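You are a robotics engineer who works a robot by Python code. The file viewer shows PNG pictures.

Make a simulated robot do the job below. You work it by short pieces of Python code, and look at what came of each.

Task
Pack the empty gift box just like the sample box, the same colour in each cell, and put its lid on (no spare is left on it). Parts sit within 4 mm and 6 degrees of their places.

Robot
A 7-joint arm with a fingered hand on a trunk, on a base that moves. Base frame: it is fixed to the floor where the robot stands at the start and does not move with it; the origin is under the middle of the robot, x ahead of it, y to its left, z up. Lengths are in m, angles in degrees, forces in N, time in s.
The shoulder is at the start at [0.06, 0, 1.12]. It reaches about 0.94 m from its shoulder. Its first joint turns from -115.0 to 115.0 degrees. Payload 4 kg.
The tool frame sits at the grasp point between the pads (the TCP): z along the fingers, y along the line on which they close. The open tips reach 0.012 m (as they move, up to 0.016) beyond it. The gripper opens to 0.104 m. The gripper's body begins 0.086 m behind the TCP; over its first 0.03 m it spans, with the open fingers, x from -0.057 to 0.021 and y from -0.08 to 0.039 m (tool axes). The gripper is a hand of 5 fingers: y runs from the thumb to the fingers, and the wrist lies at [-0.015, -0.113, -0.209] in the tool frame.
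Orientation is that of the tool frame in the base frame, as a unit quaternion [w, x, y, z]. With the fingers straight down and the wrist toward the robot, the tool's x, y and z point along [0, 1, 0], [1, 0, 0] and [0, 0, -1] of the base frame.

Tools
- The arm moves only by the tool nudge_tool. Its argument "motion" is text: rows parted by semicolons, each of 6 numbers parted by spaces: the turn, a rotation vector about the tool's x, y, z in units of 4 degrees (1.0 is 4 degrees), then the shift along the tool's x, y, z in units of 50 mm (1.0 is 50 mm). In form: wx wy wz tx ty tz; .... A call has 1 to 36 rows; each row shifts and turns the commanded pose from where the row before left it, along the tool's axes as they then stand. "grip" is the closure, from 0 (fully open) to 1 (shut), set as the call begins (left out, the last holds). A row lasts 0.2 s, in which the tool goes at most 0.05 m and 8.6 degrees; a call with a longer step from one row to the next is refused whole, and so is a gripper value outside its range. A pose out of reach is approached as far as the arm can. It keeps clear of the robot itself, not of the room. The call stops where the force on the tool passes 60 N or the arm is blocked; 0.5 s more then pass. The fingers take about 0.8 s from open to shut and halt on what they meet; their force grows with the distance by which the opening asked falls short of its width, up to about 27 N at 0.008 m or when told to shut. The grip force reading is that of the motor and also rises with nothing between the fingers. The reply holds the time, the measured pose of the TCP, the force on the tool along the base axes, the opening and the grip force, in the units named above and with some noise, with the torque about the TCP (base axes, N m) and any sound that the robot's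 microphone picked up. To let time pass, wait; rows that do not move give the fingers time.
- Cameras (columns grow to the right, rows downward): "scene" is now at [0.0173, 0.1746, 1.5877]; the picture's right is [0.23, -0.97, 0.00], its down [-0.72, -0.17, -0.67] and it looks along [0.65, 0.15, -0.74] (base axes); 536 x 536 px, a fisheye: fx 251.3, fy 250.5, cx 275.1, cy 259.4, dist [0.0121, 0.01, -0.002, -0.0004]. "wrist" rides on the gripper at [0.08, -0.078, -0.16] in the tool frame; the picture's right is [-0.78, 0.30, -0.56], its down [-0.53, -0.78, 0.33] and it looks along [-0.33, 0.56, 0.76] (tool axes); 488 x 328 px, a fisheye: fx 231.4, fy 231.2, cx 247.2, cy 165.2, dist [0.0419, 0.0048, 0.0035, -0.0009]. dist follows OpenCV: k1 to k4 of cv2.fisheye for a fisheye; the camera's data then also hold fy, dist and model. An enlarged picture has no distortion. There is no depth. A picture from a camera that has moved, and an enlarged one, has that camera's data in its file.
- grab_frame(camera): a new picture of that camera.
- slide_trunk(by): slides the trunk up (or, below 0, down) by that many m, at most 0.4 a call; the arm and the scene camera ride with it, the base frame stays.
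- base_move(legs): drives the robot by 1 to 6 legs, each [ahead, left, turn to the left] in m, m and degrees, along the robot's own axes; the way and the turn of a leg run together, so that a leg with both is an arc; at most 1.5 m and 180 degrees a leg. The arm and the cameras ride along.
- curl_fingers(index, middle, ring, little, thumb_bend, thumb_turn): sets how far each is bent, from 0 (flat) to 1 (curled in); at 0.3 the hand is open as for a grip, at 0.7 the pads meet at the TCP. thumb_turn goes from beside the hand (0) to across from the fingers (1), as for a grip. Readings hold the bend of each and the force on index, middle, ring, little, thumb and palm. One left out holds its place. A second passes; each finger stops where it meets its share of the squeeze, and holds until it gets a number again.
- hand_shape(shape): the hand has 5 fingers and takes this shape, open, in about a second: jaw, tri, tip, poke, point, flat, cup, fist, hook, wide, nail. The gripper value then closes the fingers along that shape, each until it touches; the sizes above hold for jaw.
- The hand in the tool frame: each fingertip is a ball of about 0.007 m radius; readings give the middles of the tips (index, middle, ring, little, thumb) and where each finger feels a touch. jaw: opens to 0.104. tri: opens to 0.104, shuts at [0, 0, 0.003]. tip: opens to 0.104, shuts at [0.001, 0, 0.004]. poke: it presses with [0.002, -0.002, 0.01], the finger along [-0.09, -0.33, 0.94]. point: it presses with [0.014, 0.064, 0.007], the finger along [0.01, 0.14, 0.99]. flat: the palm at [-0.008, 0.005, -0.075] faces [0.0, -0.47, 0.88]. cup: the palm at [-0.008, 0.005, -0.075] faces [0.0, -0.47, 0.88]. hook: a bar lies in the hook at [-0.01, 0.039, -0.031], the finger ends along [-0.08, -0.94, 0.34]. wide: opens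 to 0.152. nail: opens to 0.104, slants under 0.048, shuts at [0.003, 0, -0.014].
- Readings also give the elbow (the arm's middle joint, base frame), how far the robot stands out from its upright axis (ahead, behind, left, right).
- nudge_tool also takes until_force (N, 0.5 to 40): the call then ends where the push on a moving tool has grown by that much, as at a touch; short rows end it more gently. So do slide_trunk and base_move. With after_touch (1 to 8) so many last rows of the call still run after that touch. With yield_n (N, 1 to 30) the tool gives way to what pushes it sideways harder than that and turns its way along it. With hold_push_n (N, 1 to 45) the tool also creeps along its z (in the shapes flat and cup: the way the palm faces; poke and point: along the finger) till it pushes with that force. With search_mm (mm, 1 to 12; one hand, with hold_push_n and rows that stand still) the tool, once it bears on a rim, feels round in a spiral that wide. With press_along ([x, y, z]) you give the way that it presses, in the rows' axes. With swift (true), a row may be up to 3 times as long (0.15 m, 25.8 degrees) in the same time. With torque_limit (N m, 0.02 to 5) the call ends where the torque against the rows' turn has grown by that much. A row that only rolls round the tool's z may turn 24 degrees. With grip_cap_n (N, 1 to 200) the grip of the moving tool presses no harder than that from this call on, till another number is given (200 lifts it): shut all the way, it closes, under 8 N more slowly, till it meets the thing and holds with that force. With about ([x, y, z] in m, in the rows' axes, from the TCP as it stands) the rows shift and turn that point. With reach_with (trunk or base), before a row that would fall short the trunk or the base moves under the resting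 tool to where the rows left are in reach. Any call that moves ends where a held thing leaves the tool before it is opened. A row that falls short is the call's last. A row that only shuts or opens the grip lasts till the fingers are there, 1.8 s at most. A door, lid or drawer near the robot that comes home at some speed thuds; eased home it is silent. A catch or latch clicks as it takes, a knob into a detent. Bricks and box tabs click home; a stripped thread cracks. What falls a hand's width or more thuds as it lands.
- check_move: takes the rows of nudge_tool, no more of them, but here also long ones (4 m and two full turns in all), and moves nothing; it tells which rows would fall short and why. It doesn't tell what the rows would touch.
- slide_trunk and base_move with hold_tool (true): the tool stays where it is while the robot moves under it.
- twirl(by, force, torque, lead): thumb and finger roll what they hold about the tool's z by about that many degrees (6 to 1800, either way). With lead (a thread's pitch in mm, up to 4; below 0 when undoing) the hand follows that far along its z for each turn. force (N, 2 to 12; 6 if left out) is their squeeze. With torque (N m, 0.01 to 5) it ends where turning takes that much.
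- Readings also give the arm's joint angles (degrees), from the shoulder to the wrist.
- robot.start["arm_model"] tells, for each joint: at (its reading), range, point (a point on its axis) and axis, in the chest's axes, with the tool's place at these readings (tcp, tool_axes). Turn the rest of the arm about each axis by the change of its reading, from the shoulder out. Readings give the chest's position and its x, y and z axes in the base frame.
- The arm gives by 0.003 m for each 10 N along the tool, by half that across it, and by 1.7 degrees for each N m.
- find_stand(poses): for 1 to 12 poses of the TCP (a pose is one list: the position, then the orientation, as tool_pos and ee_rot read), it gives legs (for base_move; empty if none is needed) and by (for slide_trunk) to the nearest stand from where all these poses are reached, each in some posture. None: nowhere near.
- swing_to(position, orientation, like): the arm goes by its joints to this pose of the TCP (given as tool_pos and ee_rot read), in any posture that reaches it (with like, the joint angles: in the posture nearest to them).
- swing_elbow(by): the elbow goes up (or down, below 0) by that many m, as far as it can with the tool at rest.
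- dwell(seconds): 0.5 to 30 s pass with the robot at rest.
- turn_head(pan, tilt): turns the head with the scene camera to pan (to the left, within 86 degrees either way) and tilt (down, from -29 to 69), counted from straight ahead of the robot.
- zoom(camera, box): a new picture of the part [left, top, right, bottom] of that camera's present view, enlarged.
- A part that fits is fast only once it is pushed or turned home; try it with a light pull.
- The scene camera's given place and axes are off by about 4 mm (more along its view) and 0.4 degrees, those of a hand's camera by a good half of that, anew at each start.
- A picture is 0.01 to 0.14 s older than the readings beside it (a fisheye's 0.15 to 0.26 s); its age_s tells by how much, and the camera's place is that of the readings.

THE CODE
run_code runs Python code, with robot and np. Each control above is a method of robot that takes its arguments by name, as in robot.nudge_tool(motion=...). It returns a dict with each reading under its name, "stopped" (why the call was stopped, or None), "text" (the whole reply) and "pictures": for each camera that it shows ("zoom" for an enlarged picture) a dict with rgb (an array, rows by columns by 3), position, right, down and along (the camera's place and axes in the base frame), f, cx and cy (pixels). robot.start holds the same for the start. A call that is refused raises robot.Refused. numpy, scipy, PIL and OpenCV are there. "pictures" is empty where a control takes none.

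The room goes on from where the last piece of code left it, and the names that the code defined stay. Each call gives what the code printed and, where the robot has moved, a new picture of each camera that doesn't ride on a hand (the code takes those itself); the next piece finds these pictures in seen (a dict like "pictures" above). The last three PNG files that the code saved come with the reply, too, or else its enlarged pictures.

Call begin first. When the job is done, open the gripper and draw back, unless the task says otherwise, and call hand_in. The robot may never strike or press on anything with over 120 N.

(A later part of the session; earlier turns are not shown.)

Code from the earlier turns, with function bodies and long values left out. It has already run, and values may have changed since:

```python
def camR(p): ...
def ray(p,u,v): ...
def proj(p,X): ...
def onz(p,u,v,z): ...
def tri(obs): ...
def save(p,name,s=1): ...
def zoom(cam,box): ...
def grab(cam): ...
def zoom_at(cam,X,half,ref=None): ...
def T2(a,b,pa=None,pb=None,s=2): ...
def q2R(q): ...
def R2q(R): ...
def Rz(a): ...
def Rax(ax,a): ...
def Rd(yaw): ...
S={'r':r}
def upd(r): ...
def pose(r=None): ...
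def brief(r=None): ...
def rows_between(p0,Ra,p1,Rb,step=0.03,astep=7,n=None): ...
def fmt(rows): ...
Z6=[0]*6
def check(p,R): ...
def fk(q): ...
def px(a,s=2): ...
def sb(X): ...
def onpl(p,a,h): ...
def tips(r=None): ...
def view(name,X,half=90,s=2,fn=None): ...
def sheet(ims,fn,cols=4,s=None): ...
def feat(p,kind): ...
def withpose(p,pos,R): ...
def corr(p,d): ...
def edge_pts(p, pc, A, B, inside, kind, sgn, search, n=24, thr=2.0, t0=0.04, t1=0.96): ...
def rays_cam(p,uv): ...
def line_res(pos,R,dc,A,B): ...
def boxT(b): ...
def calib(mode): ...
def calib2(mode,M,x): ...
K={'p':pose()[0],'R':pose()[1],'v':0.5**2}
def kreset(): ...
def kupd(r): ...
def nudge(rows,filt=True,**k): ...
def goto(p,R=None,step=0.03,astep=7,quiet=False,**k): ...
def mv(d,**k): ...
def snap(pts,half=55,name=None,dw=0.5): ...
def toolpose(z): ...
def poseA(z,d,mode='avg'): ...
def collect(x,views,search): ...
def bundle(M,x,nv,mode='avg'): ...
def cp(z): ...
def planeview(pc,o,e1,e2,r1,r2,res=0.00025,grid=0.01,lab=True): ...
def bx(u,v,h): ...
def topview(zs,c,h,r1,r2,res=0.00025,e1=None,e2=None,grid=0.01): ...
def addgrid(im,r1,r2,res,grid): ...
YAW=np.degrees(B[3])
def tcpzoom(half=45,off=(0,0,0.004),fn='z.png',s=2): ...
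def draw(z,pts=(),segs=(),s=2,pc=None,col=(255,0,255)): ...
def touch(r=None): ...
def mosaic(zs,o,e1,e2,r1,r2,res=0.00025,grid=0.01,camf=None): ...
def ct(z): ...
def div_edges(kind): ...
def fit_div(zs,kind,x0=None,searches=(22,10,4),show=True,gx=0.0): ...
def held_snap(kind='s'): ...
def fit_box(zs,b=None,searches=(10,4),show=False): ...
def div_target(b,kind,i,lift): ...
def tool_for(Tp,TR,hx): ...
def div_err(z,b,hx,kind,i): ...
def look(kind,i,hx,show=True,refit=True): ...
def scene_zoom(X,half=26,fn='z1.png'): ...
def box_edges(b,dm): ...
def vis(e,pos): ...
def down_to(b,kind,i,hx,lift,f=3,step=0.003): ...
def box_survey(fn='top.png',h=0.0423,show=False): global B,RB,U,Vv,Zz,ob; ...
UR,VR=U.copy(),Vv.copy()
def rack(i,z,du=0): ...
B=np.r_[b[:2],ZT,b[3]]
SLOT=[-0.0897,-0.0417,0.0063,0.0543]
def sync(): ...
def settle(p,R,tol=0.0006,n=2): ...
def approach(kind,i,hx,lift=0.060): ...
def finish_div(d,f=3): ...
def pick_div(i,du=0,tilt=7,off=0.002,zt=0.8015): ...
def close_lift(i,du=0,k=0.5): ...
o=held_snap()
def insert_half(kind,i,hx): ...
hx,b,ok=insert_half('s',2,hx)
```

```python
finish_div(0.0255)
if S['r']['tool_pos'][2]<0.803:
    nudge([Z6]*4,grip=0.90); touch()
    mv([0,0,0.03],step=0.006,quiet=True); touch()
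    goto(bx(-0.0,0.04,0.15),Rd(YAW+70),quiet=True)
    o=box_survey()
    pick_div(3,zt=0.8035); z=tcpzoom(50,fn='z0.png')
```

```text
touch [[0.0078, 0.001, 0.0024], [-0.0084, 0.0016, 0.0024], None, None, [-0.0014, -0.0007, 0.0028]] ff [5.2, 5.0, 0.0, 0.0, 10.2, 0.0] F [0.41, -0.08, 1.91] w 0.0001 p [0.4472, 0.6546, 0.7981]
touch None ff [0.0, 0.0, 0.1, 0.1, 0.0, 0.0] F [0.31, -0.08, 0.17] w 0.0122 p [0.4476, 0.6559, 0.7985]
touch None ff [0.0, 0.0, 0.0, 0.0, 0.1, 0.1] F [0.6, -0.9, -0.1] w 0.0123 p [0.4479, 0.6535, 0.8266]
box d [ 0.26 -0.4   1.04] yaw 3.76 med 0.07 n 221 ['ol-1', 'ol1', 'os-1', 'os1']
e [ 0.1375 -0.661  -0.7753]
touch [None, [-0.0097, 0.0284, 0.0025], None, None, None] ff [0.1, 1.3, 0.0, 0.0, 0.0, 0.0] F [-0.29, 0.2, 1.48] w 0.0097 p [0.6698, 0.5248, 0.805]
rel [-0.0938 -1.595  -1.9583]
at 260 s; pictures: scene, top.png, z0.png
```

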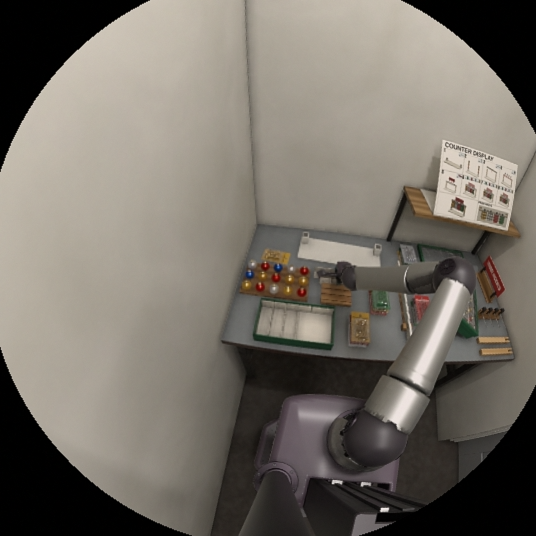

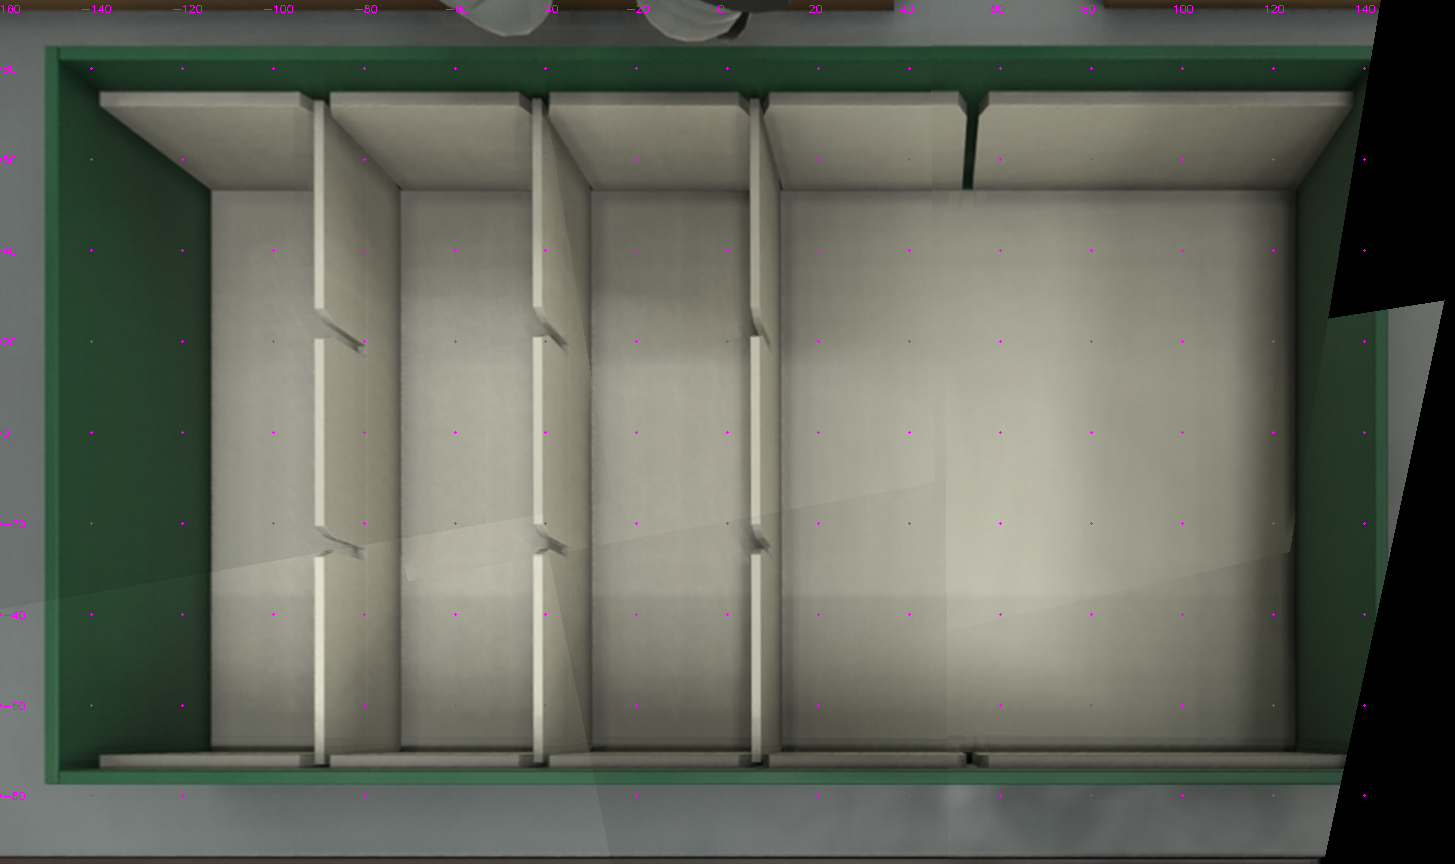

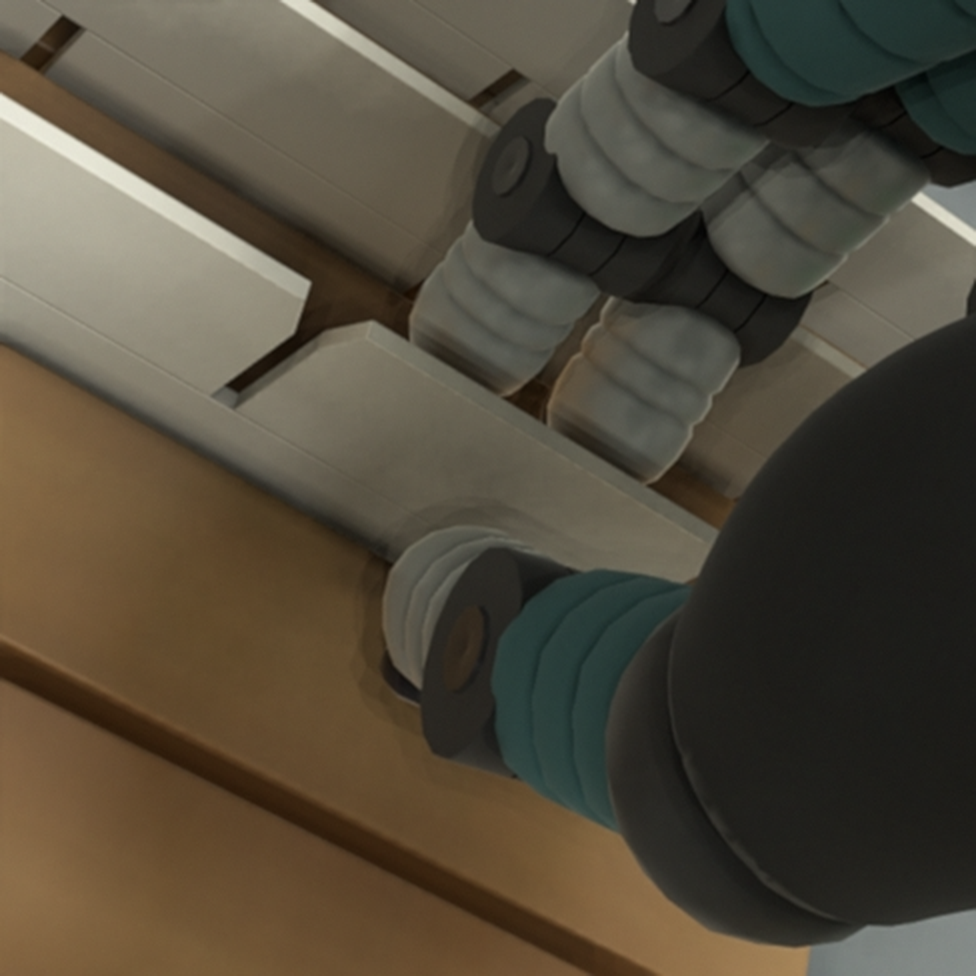

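```python
close_lift(3)
goto(bx(-0.10,0,0.16),Rd(YAW+90),step=0.02,astep=5,quiet=True); touch()
o=held_snap(); hx=fit_div(o,'s',x0=[0,0.001,-0.004,np.radians(5),0,np.radians(0)],searches=(34,12,4))
```

```text
touch [[0.0085, 0.0009, 0.0028], [-0.0088, 0.0016, 0.0033], None, None, [0.0004, -0.001, 0.003]] ff [5.0, 5.3, 0.0, 0.1, 10.3, 0.0] F [-0.08, 0.1, 0.17] w 0.0 p [0.6704, 0.5251, 0.8038]
touch [[0.0074, 0.0008, 0.0038], [-0.0088, 0.0004, 0.0028], None, None, [-0.0013, -0.0016, 0.0035]] ff [5.2, 5.3, 0.1, 0.0, 10.6, 0.0] F [0.2, -0.1, -0.1] w 0.0 p [0.6714, 0.5264, 0.8318]
touch [[0.0084, 0.0007, 0.0026], [-0.0089, 0.0016, 0.0034], None, None, [-0.0012, -0.0012, 0.0027]] ff [5.3, 5.4, 0.0, 0.0, 10.6, 0.0] F [-0.5, -0.9, -0.1] w 0.0 p [0.67, 0.527, 0.9205]
touch [[0.0081, 0.001, 0.0037], [-0.0081, 0.0008, 0.0029], None, None, [-0.0007, -0.0014, 0.0025]] ff [5.9, 5.2, 0.0, 0.0, 11.1, 0.0] F [0.1, -0.4, 0.4] w 0.0 p [0.441, 0.7598, 0.9225]
div t [-0.04  0.48 -4.26] rot [ 5.38  0.21 -0.84] med 0.15 p90 0.35 n 188 sd [0.07 0.14 0.32] [0.08 0.23 0.14]
at 270 s; pictures: scene, fit.png
```

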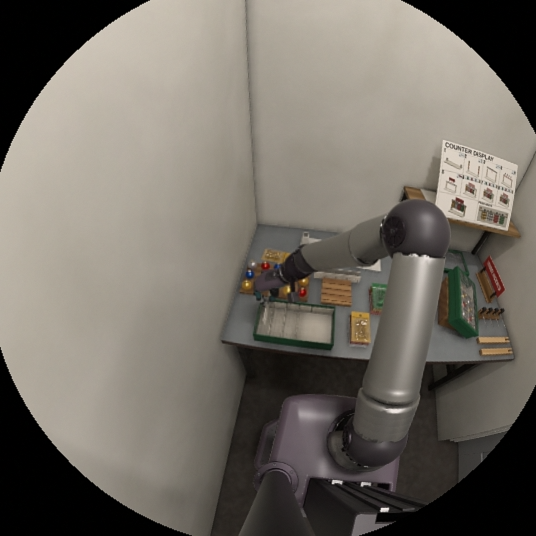

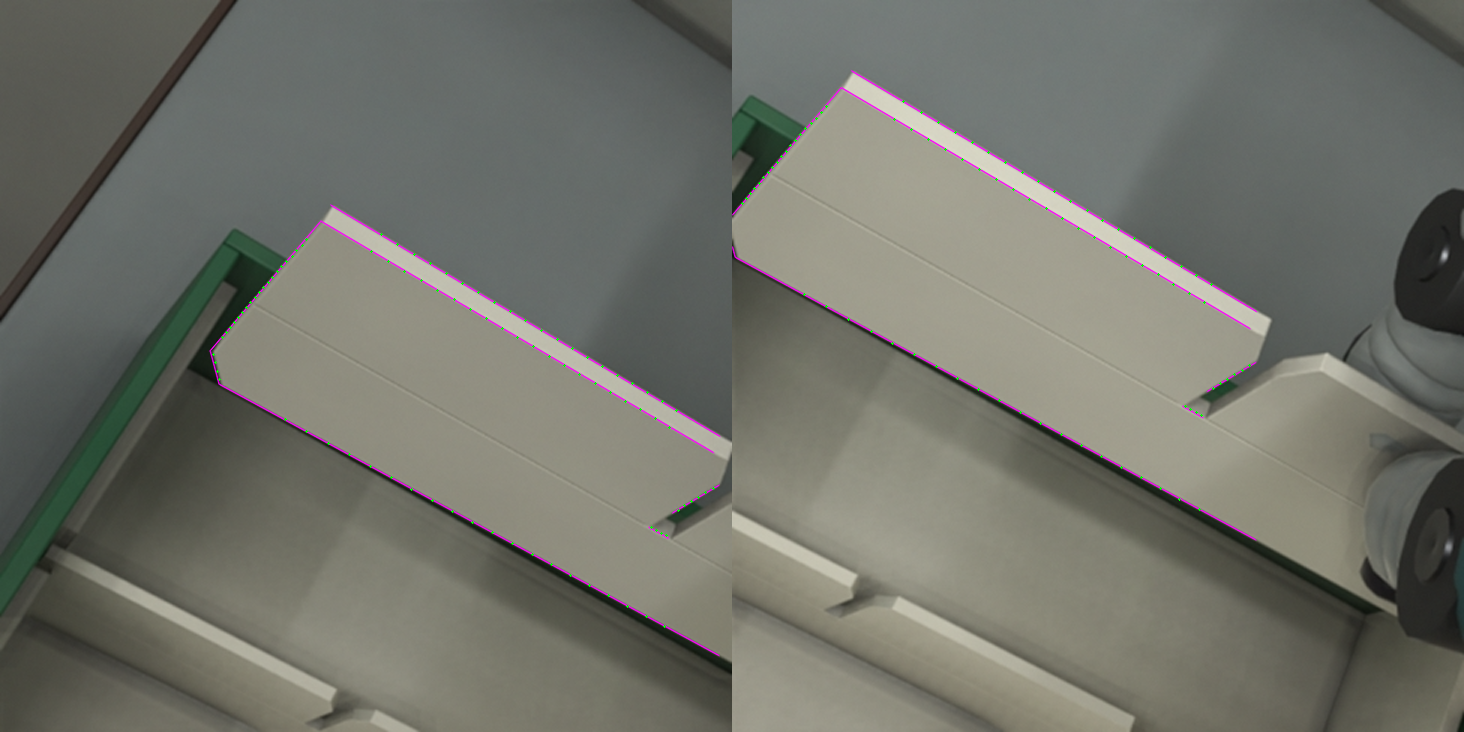

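```python
hx,b,ok=insert_half('s',3,hx); print(ok,S['r']['joint angles']); zs=scene_zoom(bx(SLOT[3],0,0.06),30)
```

```text
touch [[0.0071, -0.0004, 0.0026], [-0.009, 0.0003, 0.0029], None, None, [-0.0002, -0.0005, 0.0028]] ff [5.4, 5.2, 0.0, 0.0, 10.7, 0.0] F [-0.2, 0.0, -0.2] w 0.0 p [0.4506, 0.6059, 0.8607]
div t [-0.1   0.68 -3.35] rot [ 5.08 -1.25 -1.16] med 0.16 p90 0.34 n 181 sd [0.07 0.15 0.35] [0.09 0.19 0.11]
box d [0.84 1.54 0.56] yaw 3.85 med 0.07 n 242 ['fs-1', 'il-1', 'ol1', 'os-1']
bottom ends err mm (along,across,down) [ -0.4  -1.7 -57.2] [ -0.4  -1.3 -61.5] rot [-0.18 -1.7  -0.17]
touch [[0.0079, -0.0001, 0.0026], [-0.0094, 0.0006, 0.0026], None, None, [-0.0011, -0.0013, 0.0034]] ff [5.4, 5.2, 0.0, 0.1, 10.6, 0.0] F [0.2, -0.7, 0.3] w 0.0 p [0.4513, 0.6093, 0.844]
div t [-0.1   0.81 -3.1 ] rot [ 5.16 -1.39 -1.04] med 0.19 p90 0.36 n 190 sd [0.07 0.14 0.33] [0.08 0.2  0.12]
box d [ 1.2   0.96 -0.48] yaw 3.67 med 0.09 n 212 ['fs-1', 'il-1', 'ol1', 'os-1']
bottom ends err mm (along,across,down) [ -0.4   1.1 -43.8] [ -0.4   1.2 -44.1] rot [ 0.21 -0.15 -0.02]
None
touch [[0.007, 0.0007, 0.0029], [-0.009, 0.001, 0.0032], None, None, [-0.0014, -0.0011, 0.0028]] ff [5.7, 5.3, 0.0, 0.0, 10.4, 0.0] F [-0.9, 1.0, -0.3] w 0.0 p [0.452, 0.6069, 0.824]
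div t [-0.38  0.96 -2.37] rot [ 4.19 -0.97 -0.77] med 0.18 p90 0.47 n 185 sd [0.08 0.16 0.35] [0.08 0.27 0.16]
box d [ 1.34  1.77 -0.74] yaw 3.7 med 0.13 n 204 ['il-1', 'ol1', 'os-1']
bottom ends err mm (along,across,down) [ -0.   -0.2 -24.1] [ -0.   -0.8 -22.8] rot [-1.34  0.49  0.25]
True [16.6, 57.0, 22.4, 103.7, 43.3, 35.5, -134.0]
at 281 s; pictures: scene, fit.png, z1.png
```

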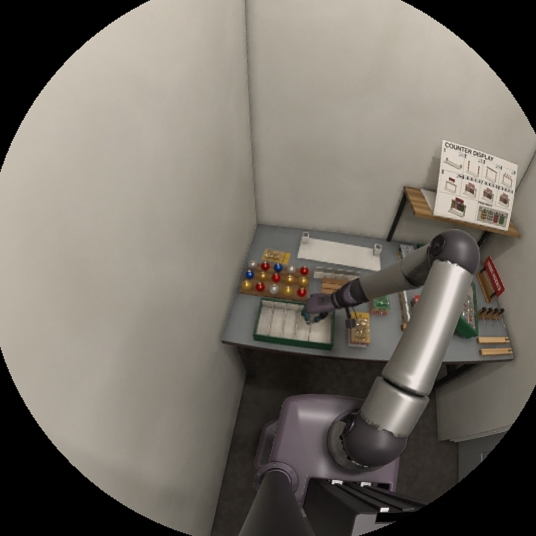

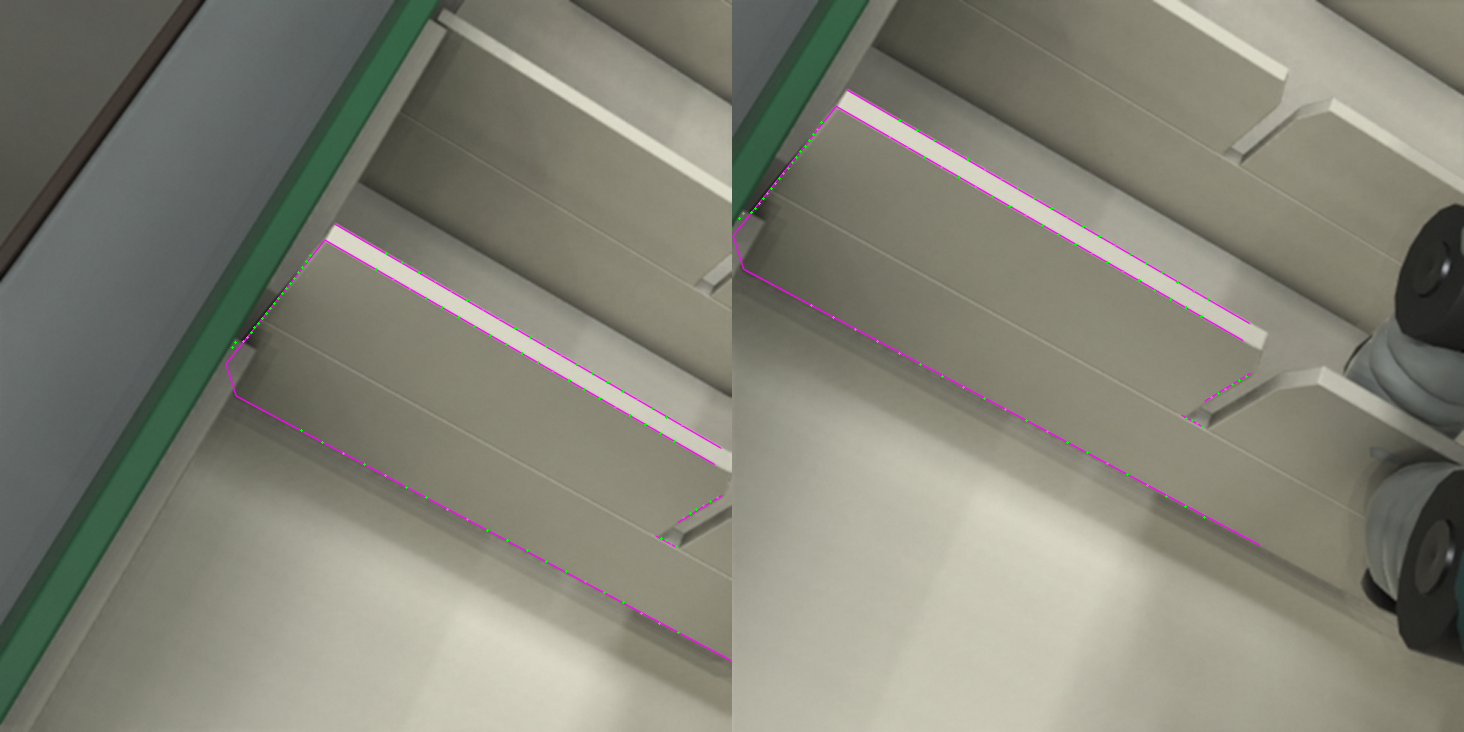

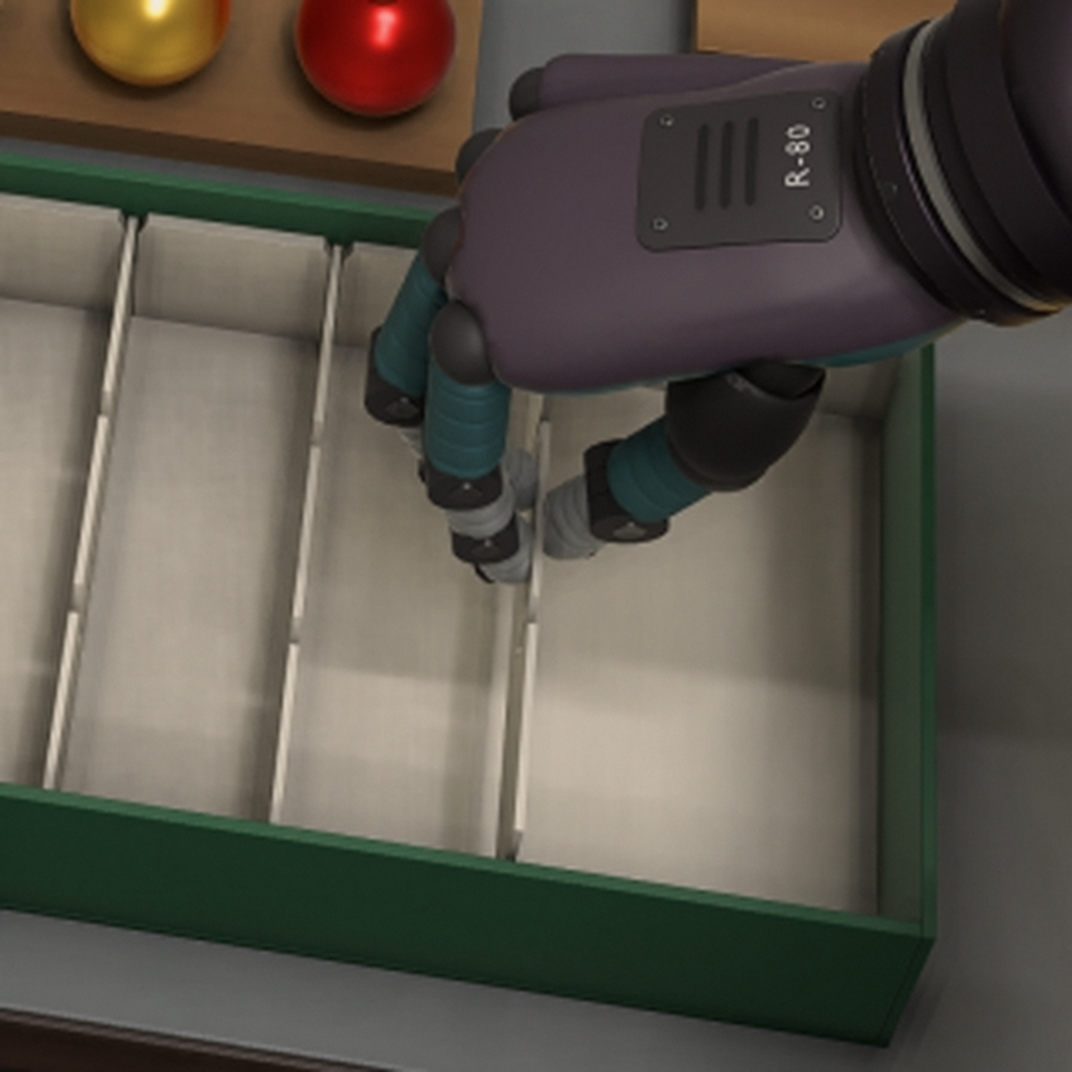

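```python
finish_div(0.0255)
if S['r']['tool_pos'][2]<0.804:
    nudge([Z6]*4,grip=0.90); touch()
    mv([0,0,0.03],step=0.006,quiet=True); touch()
    goto(bx(0.01,0.04,0.15),Rd(YAW+65),quiet=True)
    o=box_survey()
    pick_div(4,du=0.019,zt=0.803); z=tcpzoom(50,fn='z0.png')
```

```text
touch [[0.0066, 0.0004, 0.0028], [-0.0092, 0.0011, 0.0025], None, None, [-0.0016, -0.0021, 0.0033]] ff [6.0, 5.1, 0.0, 0.0, 11.5, 0.0] F [-1.0, -0.31, 3.38] w 0.0 p [0.4511, 0.6077, 0.8001]
touch None ff [0.0, 0.2, 0.1, 0.0, 0.1, 0.0] F [-0.24, 0.02, 1.13] w 0.0098 p [0.4519, 0.6071, 0.7988]
touch None ff [0.1, 0.0, 0.1, 0.0, 0.0, 0.0] F [0.8, -0.3, 0.3] w 0.0098 p [0.4515, 0.6055, 0.8276]
box d [0.43 0.58 0.48] yaw 3.84 med 0.1 n 226 ['ol-1', 'ol1', 'os-1', 'os1']
e [ 0.5239 -0.5995  0.8208]
STOPPED stopped in row 9: the force on the tool changed by as much as was asked; the commanded pose now lies on the row's line, as far along as the tool got
t299 p [0.6993 0.5073 0.8046] yaw 4.0 z [ 0.12   0.006 -0.993] F [-0.8, 0.3, -0.1] T [0.02, 0.01, 0.01] w 0.0099 gf 0.1 ff [0.1, 0.1, 0.0, 0.1, 0.0, 0.0] stop stopped in row 9: the force on the tool changed by as much as was asked; the commanded pose now lies on the row's line, as far along as the tool got
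touch None ff [0.1, 0.1, 0.0, 0.1, 0.0, 0.0] F [-0.16, 0.07, 0.12] w 0.0101 p [0.6993, 0.5074, 0.8049]
rel [ 0.0829 -1.3207 -1.7784]
at 300 s; pictures: scene, top.png, z0.png
```

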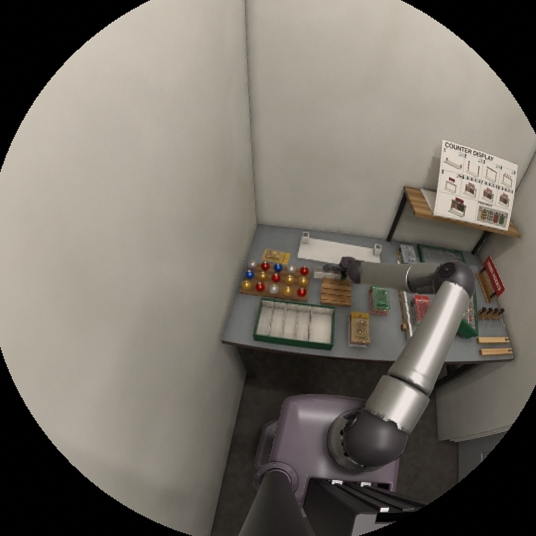

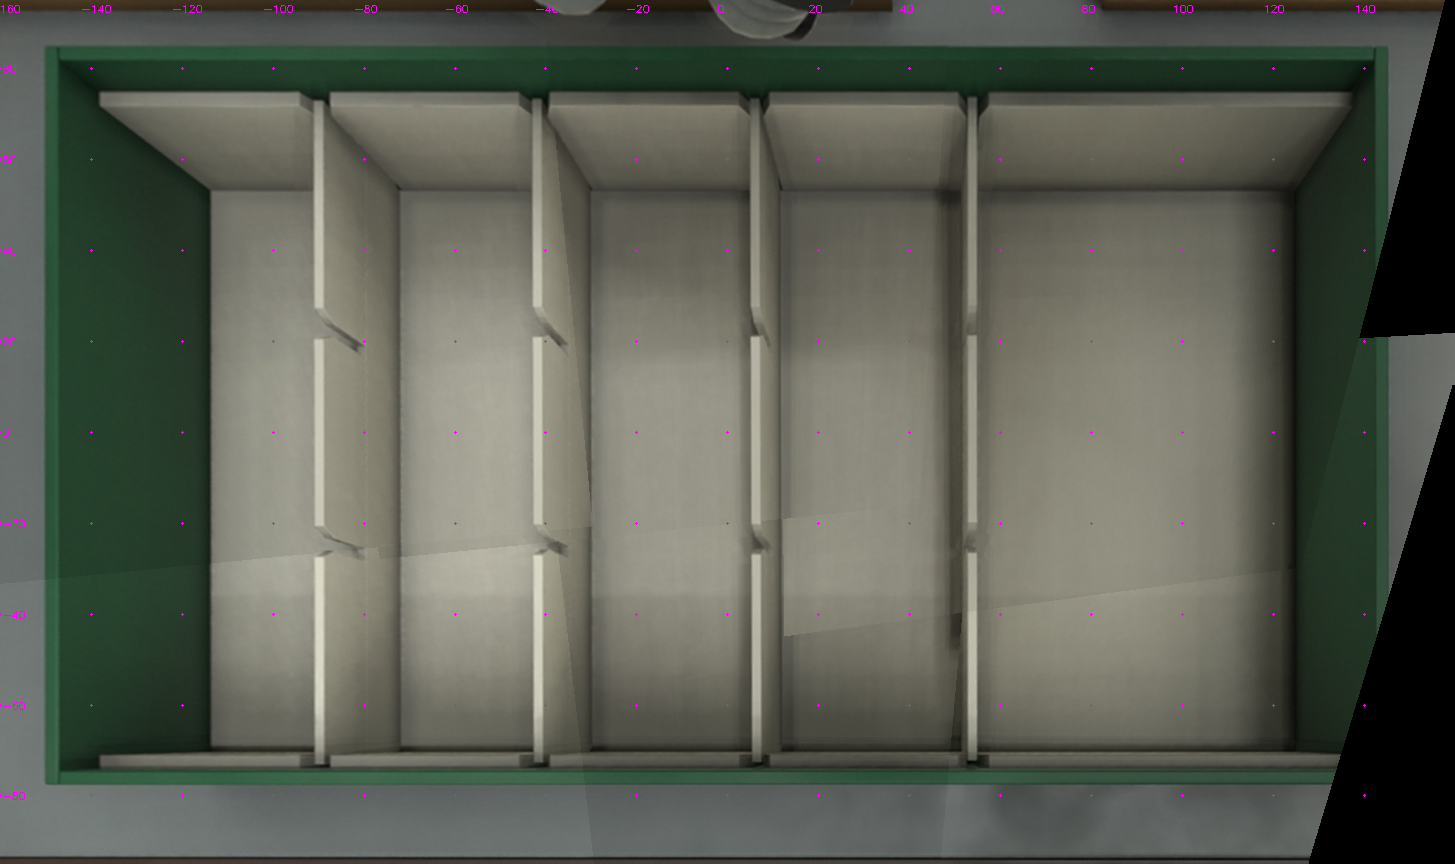

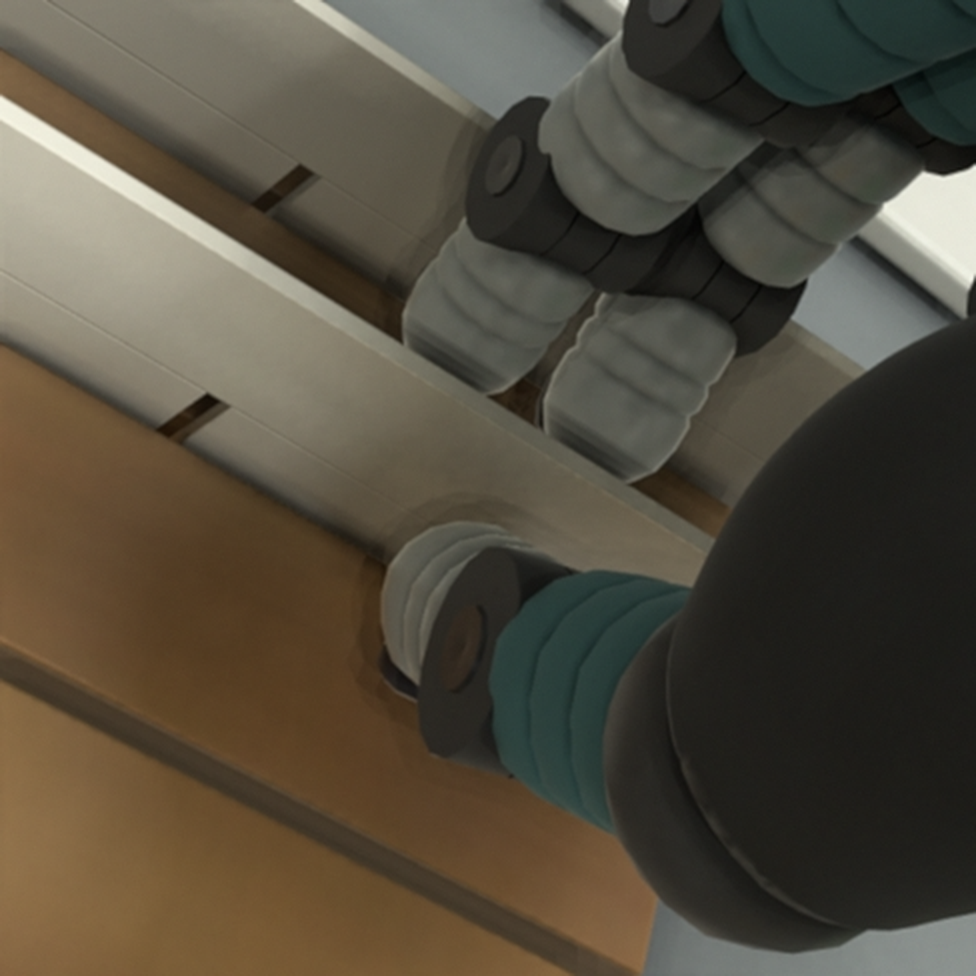

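```python
SLOT=[-0.0897,-0.0417,0.0062,0.0540]
_de=div_edges
def div_edges(kind):
    if kind=='s': return _de('s')
    h=0.0992
    return [((0.0,-.001,0),(h,-.001,0),(0,0,-1),'lum',1),((0.0,.001,0),(h,.001,0),(0,-1,0),'lum',1),
           ((0.058,-.001,.04),(h-.003,-.001,.04),(0,0,-1),'lum',1),((0.011,-.001,.04),(0.048,-.001,.04),(0,0,-1),'lum',1),((h,-.001,0),(h,-.001,.034),(-1,0,0),'lum',1),
           ((0.0545,-.001,.0204),(0.0545,-.001,.034),(1,0,0),'lum',1),((0.0065,-.001,.0204),(0.0065,-.001,.034),(1,0,0),'lum',1),((0.0519,-.001,.0196),(0.0545,-.001,.0196),(0,0,-1),'lum',1),((0.0039,-.001,.0196),(0.0065,-.001,.0196),(0,0,-1),'lum',1)]
GX=0.019
def held_snap(kind='s',dw=0.5):
    xs=(0.055,0.03) if kind=='s' else (0.09,0.04)
    return snap([K['p']+K['R']@np.array([x,0,0.02]) for x in xs],42,dw=dw)
def look(kind,i,hx,show=True,refit=True):
    o=held_snap(kind)
    ob_=snap([bx(-0.12,-0.05,0.05),bx(-0.12,0.06,0.05),bx(0.0,-0.06,0.05),bx(0.0,0.06,0.05),bx(0.11,0,0.05)],62,dw=0)
    if refit: hx=fit_div(o,kind,x0=hx,searches=(10,4),show=show,gx=0 if kind=='s' else GX)
    b=fit_box(ob_+o[:1],show=False)
    e=div_err(o[0],b,hx,kind,i)
    K['p'],K['R']=[a.copy() for a in toolpose(o[0])]; K['v']=0.1
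    return hx,b,e
def div_target(b,kind,i,lift):
    o,Rb=boxT(b); u,v,zz=Rb.T
    if kind=='s': return o+Rb@np.array([SLOT[i],0,0.0423+lift]),np.c_[-v,-u,-zz]
    return o+Rb@np.array([-0.0365,[0.0243,-0.0237][i],0.0423+lift]),np.c_[-u,v,-zz]
S['nofloor']=True
mv([0,0,-0.001],quiet=True)
close_lift(4,du=GX)
X=rack(1,0.90,0.05); goto(X,K['R'],step=0.015,quiet=True); touch()
o=held_snap('l'); hx=fit_div(o,'l',x0=[GX,0.001,-0.004,np.radians(5),0,np.radians(0)],searches=(34,12,4),gx=GX)
```

```text
touch [[0.0074, 0.0024, 0.0034], [-0.0087, 0.0012, 0.0029], None, None, [0.0001, -0.0007, 0.0027]] ff [4.4, 5.9, 0.0, 0.1, 10.5, 0.0] F [-0.41, -0.06, -0.05] w 0.0 p [0.7004, 0.5072, 0.8024]
touch [[0.0084, 0.0024, 0.0028], [-0.0081, 0.0002, 0.0022], None, None, [-0.0002, -0.0006, 0.0034]] ff [5.1, 5.5, 0.1, 0.0, 10.6, 0.1] F [0.2, 0.1, 0.1] w 0.0 p [0.6995, 0.5087, 0.8325]
touch [[0.0091, 0.0022, 0.0028], [-0.0077, 0.0009, 0.0026], None, None, [0.0005, 0.0004, 0.0028]] ff [4.5, 5.7, 0.0, 0.0, 10.2, 0.0] F [0.7, 0.7, -0.1] w 0.0 p [0.6995, 0.5091, 0.9191]
touch [[0.0102, 0.0014, 0.0033], [-0.0083, 0.0008, 0.0028], None, None, [-0.0001, -0.0001, 0.0026]] ff [4.4, 6.2, 0.1, 0.0, 10.5, 0.0] F [0.3, -0.3, -0.3] w 0.0 p [0.619, 0.4722, 0.9005]
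div t [19.62  2.61 -4.9 ] rot [ 5.88 -0.31  3.03] med 0.16 p90 0.33 n 169 sd [0.14 0.11 0.23] [0.08 0.26 0.14]
at 310 s; pictures: scene, fit.png
```

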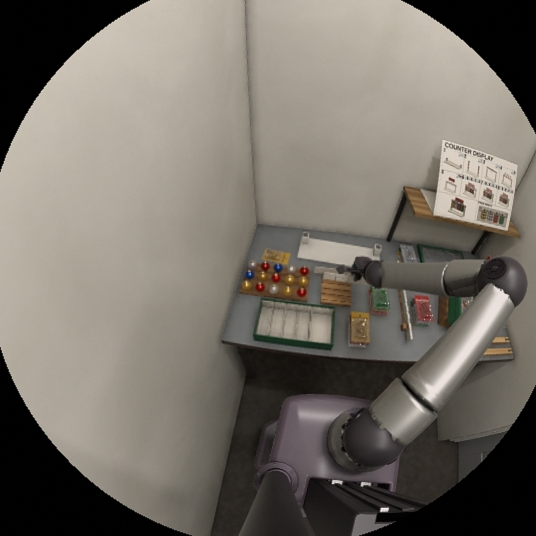

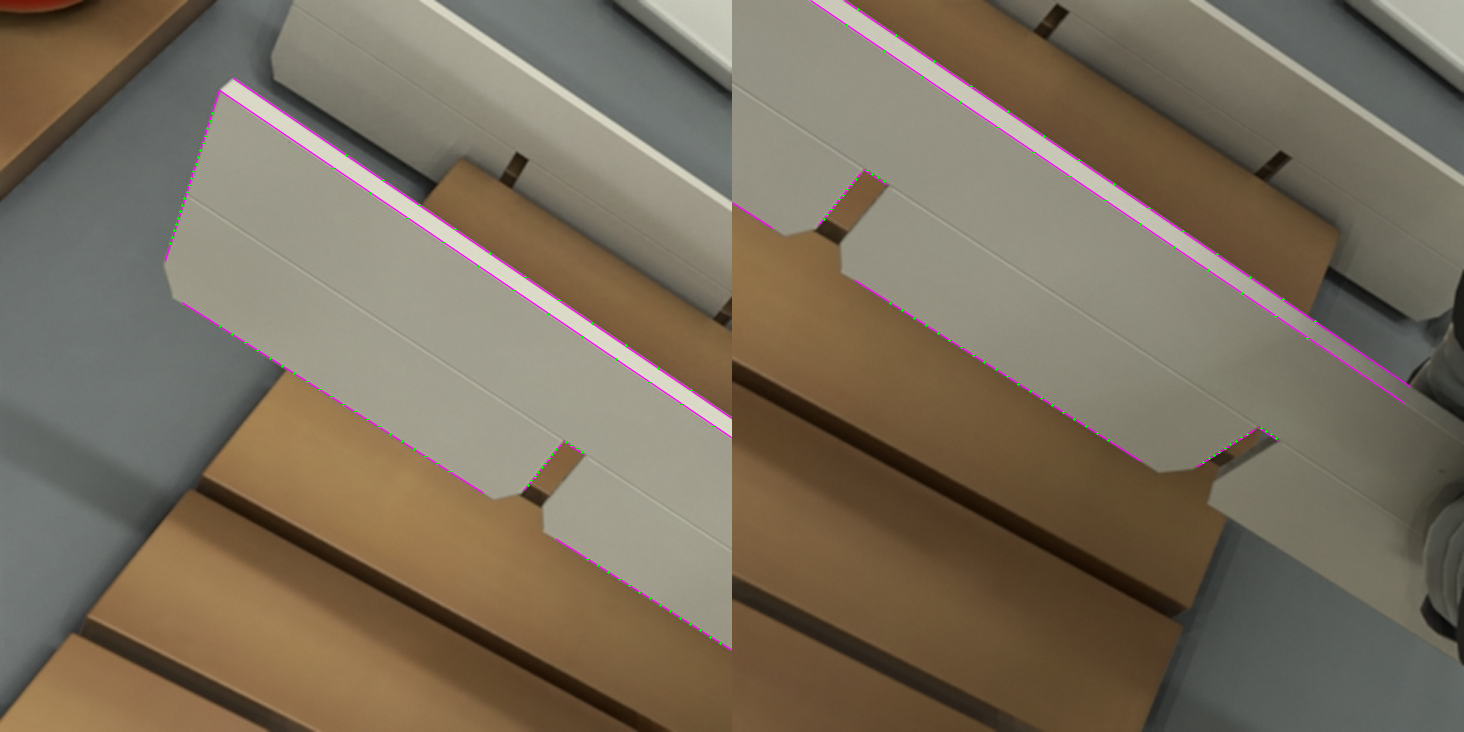

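```python
p,R=tool_for(*div_target(B,'l',0,0.10),hx); goto(p,R,step=0.012,astep=2,quiet=True)
hx,b,e=approach('l',0,hx); print(S['r']['joint angles'])
zs=scene_zoom(bx(-0.03,0.024,0.06),36)
```

```text
touch [[0.009, 0.0022, 0.0028], [-0.0088, 0.0018, 0.0041], None, None, [-0.0005, -0.0002, 0.002]] ff [5.0, 5.2, 0.1, 0.0, 10.1, 0.0] F [0.7, 0.0, -0.3] w 0.0 p [0.4691, 0.6819, 0.8605]
div t [19.24  1.45 -7.24] rot [4.93 0.49 2.61] med 0.2 p90 0.95 n 164 sd [0.18 0.21 0.42] [0.09 0.35 0.18]
box d [-0.61  0.27  0.04] yaw 3.75 med 0.09 n 156 ['ol1', 'os-1', 'os1']
bottom ends err mm (along,across,down) [  1.7  -1.1 -65. ] [  1.8   0.2 -61.7] rot [-0.81  0.95 -0.38]
[12.5, 63.6, 53.6, 121.1, 46.3, -59.5, -57.3]
at 318 s; pictures: scene, fit.png, z1.png
```

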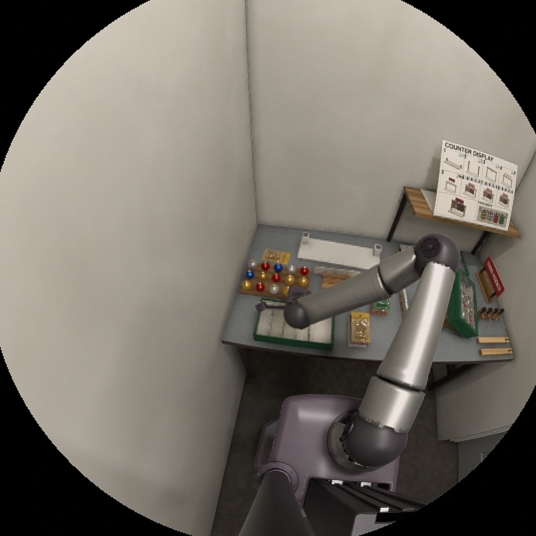

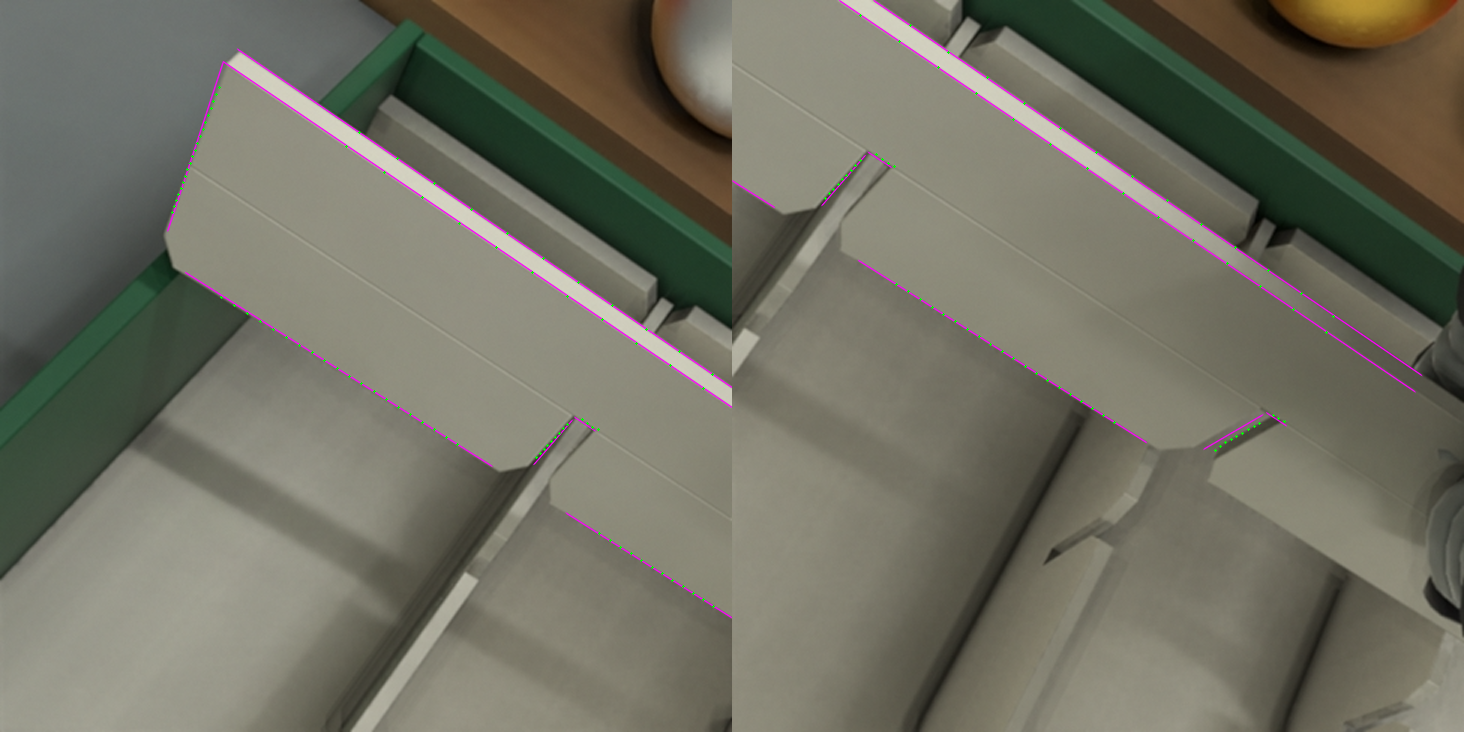

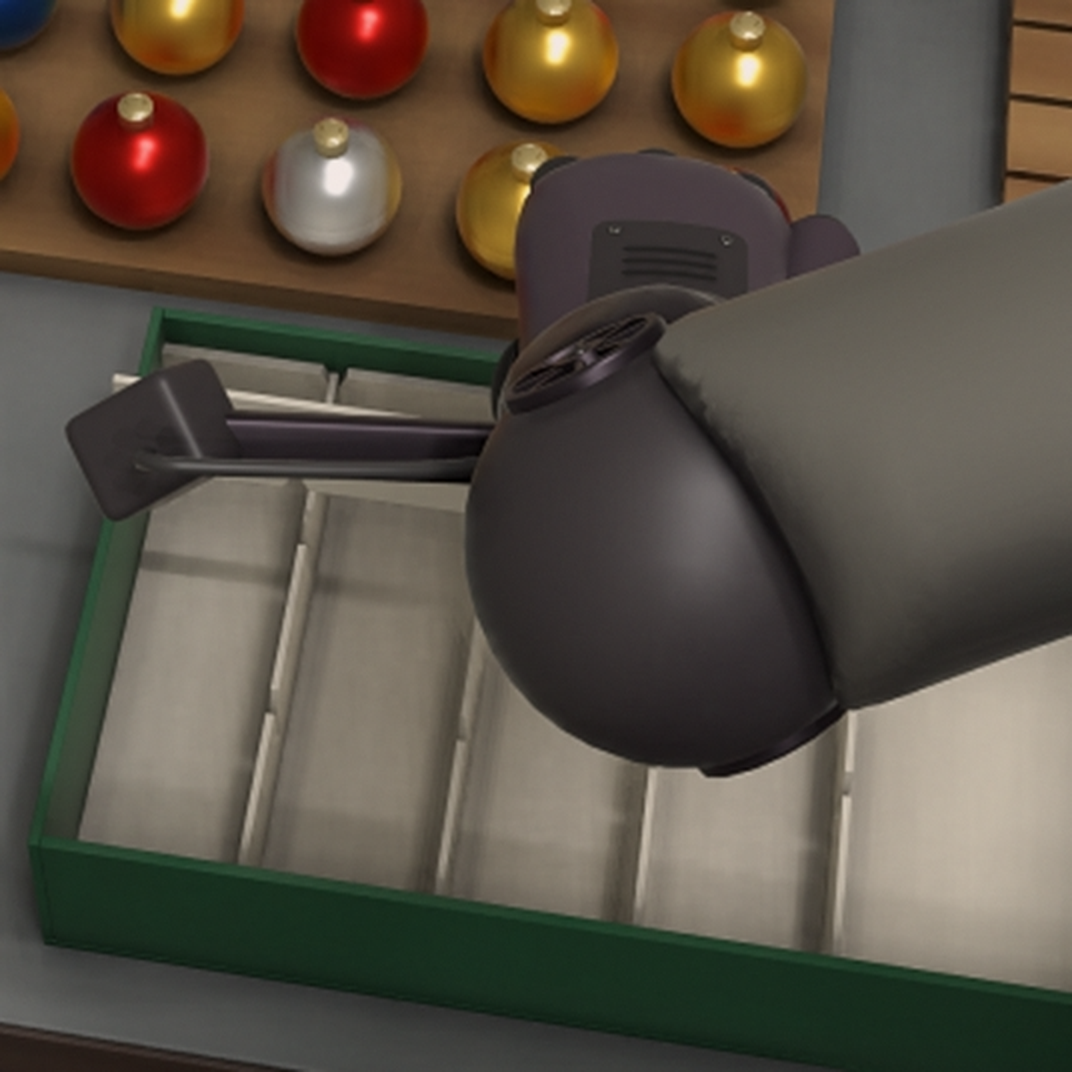

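```python
def div_edges(kind):
    if kind=='s': return _de('s')
    h=0.0992
    return [((0.0,-.001,0),(h,-.001,0),(0,0,-1),'lum',1),((0.0,.001,0),(h,.001,0),(0,-1,0),'lum',1),
           ((0.058,-.001,.04),(h-.003,-.001,.04),(0,0,-1),'lum',1),((0.011,-.001,.04),(0.048,-.001,.04),(0,0,-1),'lum',1),((h,-.001,0),(h,-.001,.034),(-1,0,0),'lum',1),
           ((0.0519,-.001,.0204),(0.0519,-.001,.034),(-1,0,0),'lum',1),((0.0039,-.001,.0204),(0.0039,-.001,.034),(-1,0,0),'lum',1),((0.0039,-.001,.0196),(0.0065,-.001,.0196),(0,0,-1),'lum',1)]
hx0=fit_div(o,'l',x0=[0.0196,0.0026,-0.0049,*np.radians([5.88,-0.31,3.03])],searches=(6,4),gx=GX,show=False)
hx,b,e=look('l',0,hx)
```

```text
div t [19.38  2.3  -5.46] rot [ 5.73 -0.15  2.93] med 0.15 p90 0.26 n 160 sd [0.14 0.11 0.22] [0.08 0.25 0.13]
div t [18.84  1.98 -6.16] rot [4.98 1.27 2.16] med 0.13 p90 0.32 n 147 sd [0.14 0.18 0.34] [0.08 0.29 0.16]
box d [-0.58  0.29  0.07] yaw 3.74 med 0.1 n 156 ['ol1', 'os-1', 'os1']
bottom ends err mm (along,across,down) [  1.9  -1.4 -65.3] [  2.    1.7 -59.4] rot [-0.75  1.71 -0.89]
at 319 s; pictures: scene, fit.png
```

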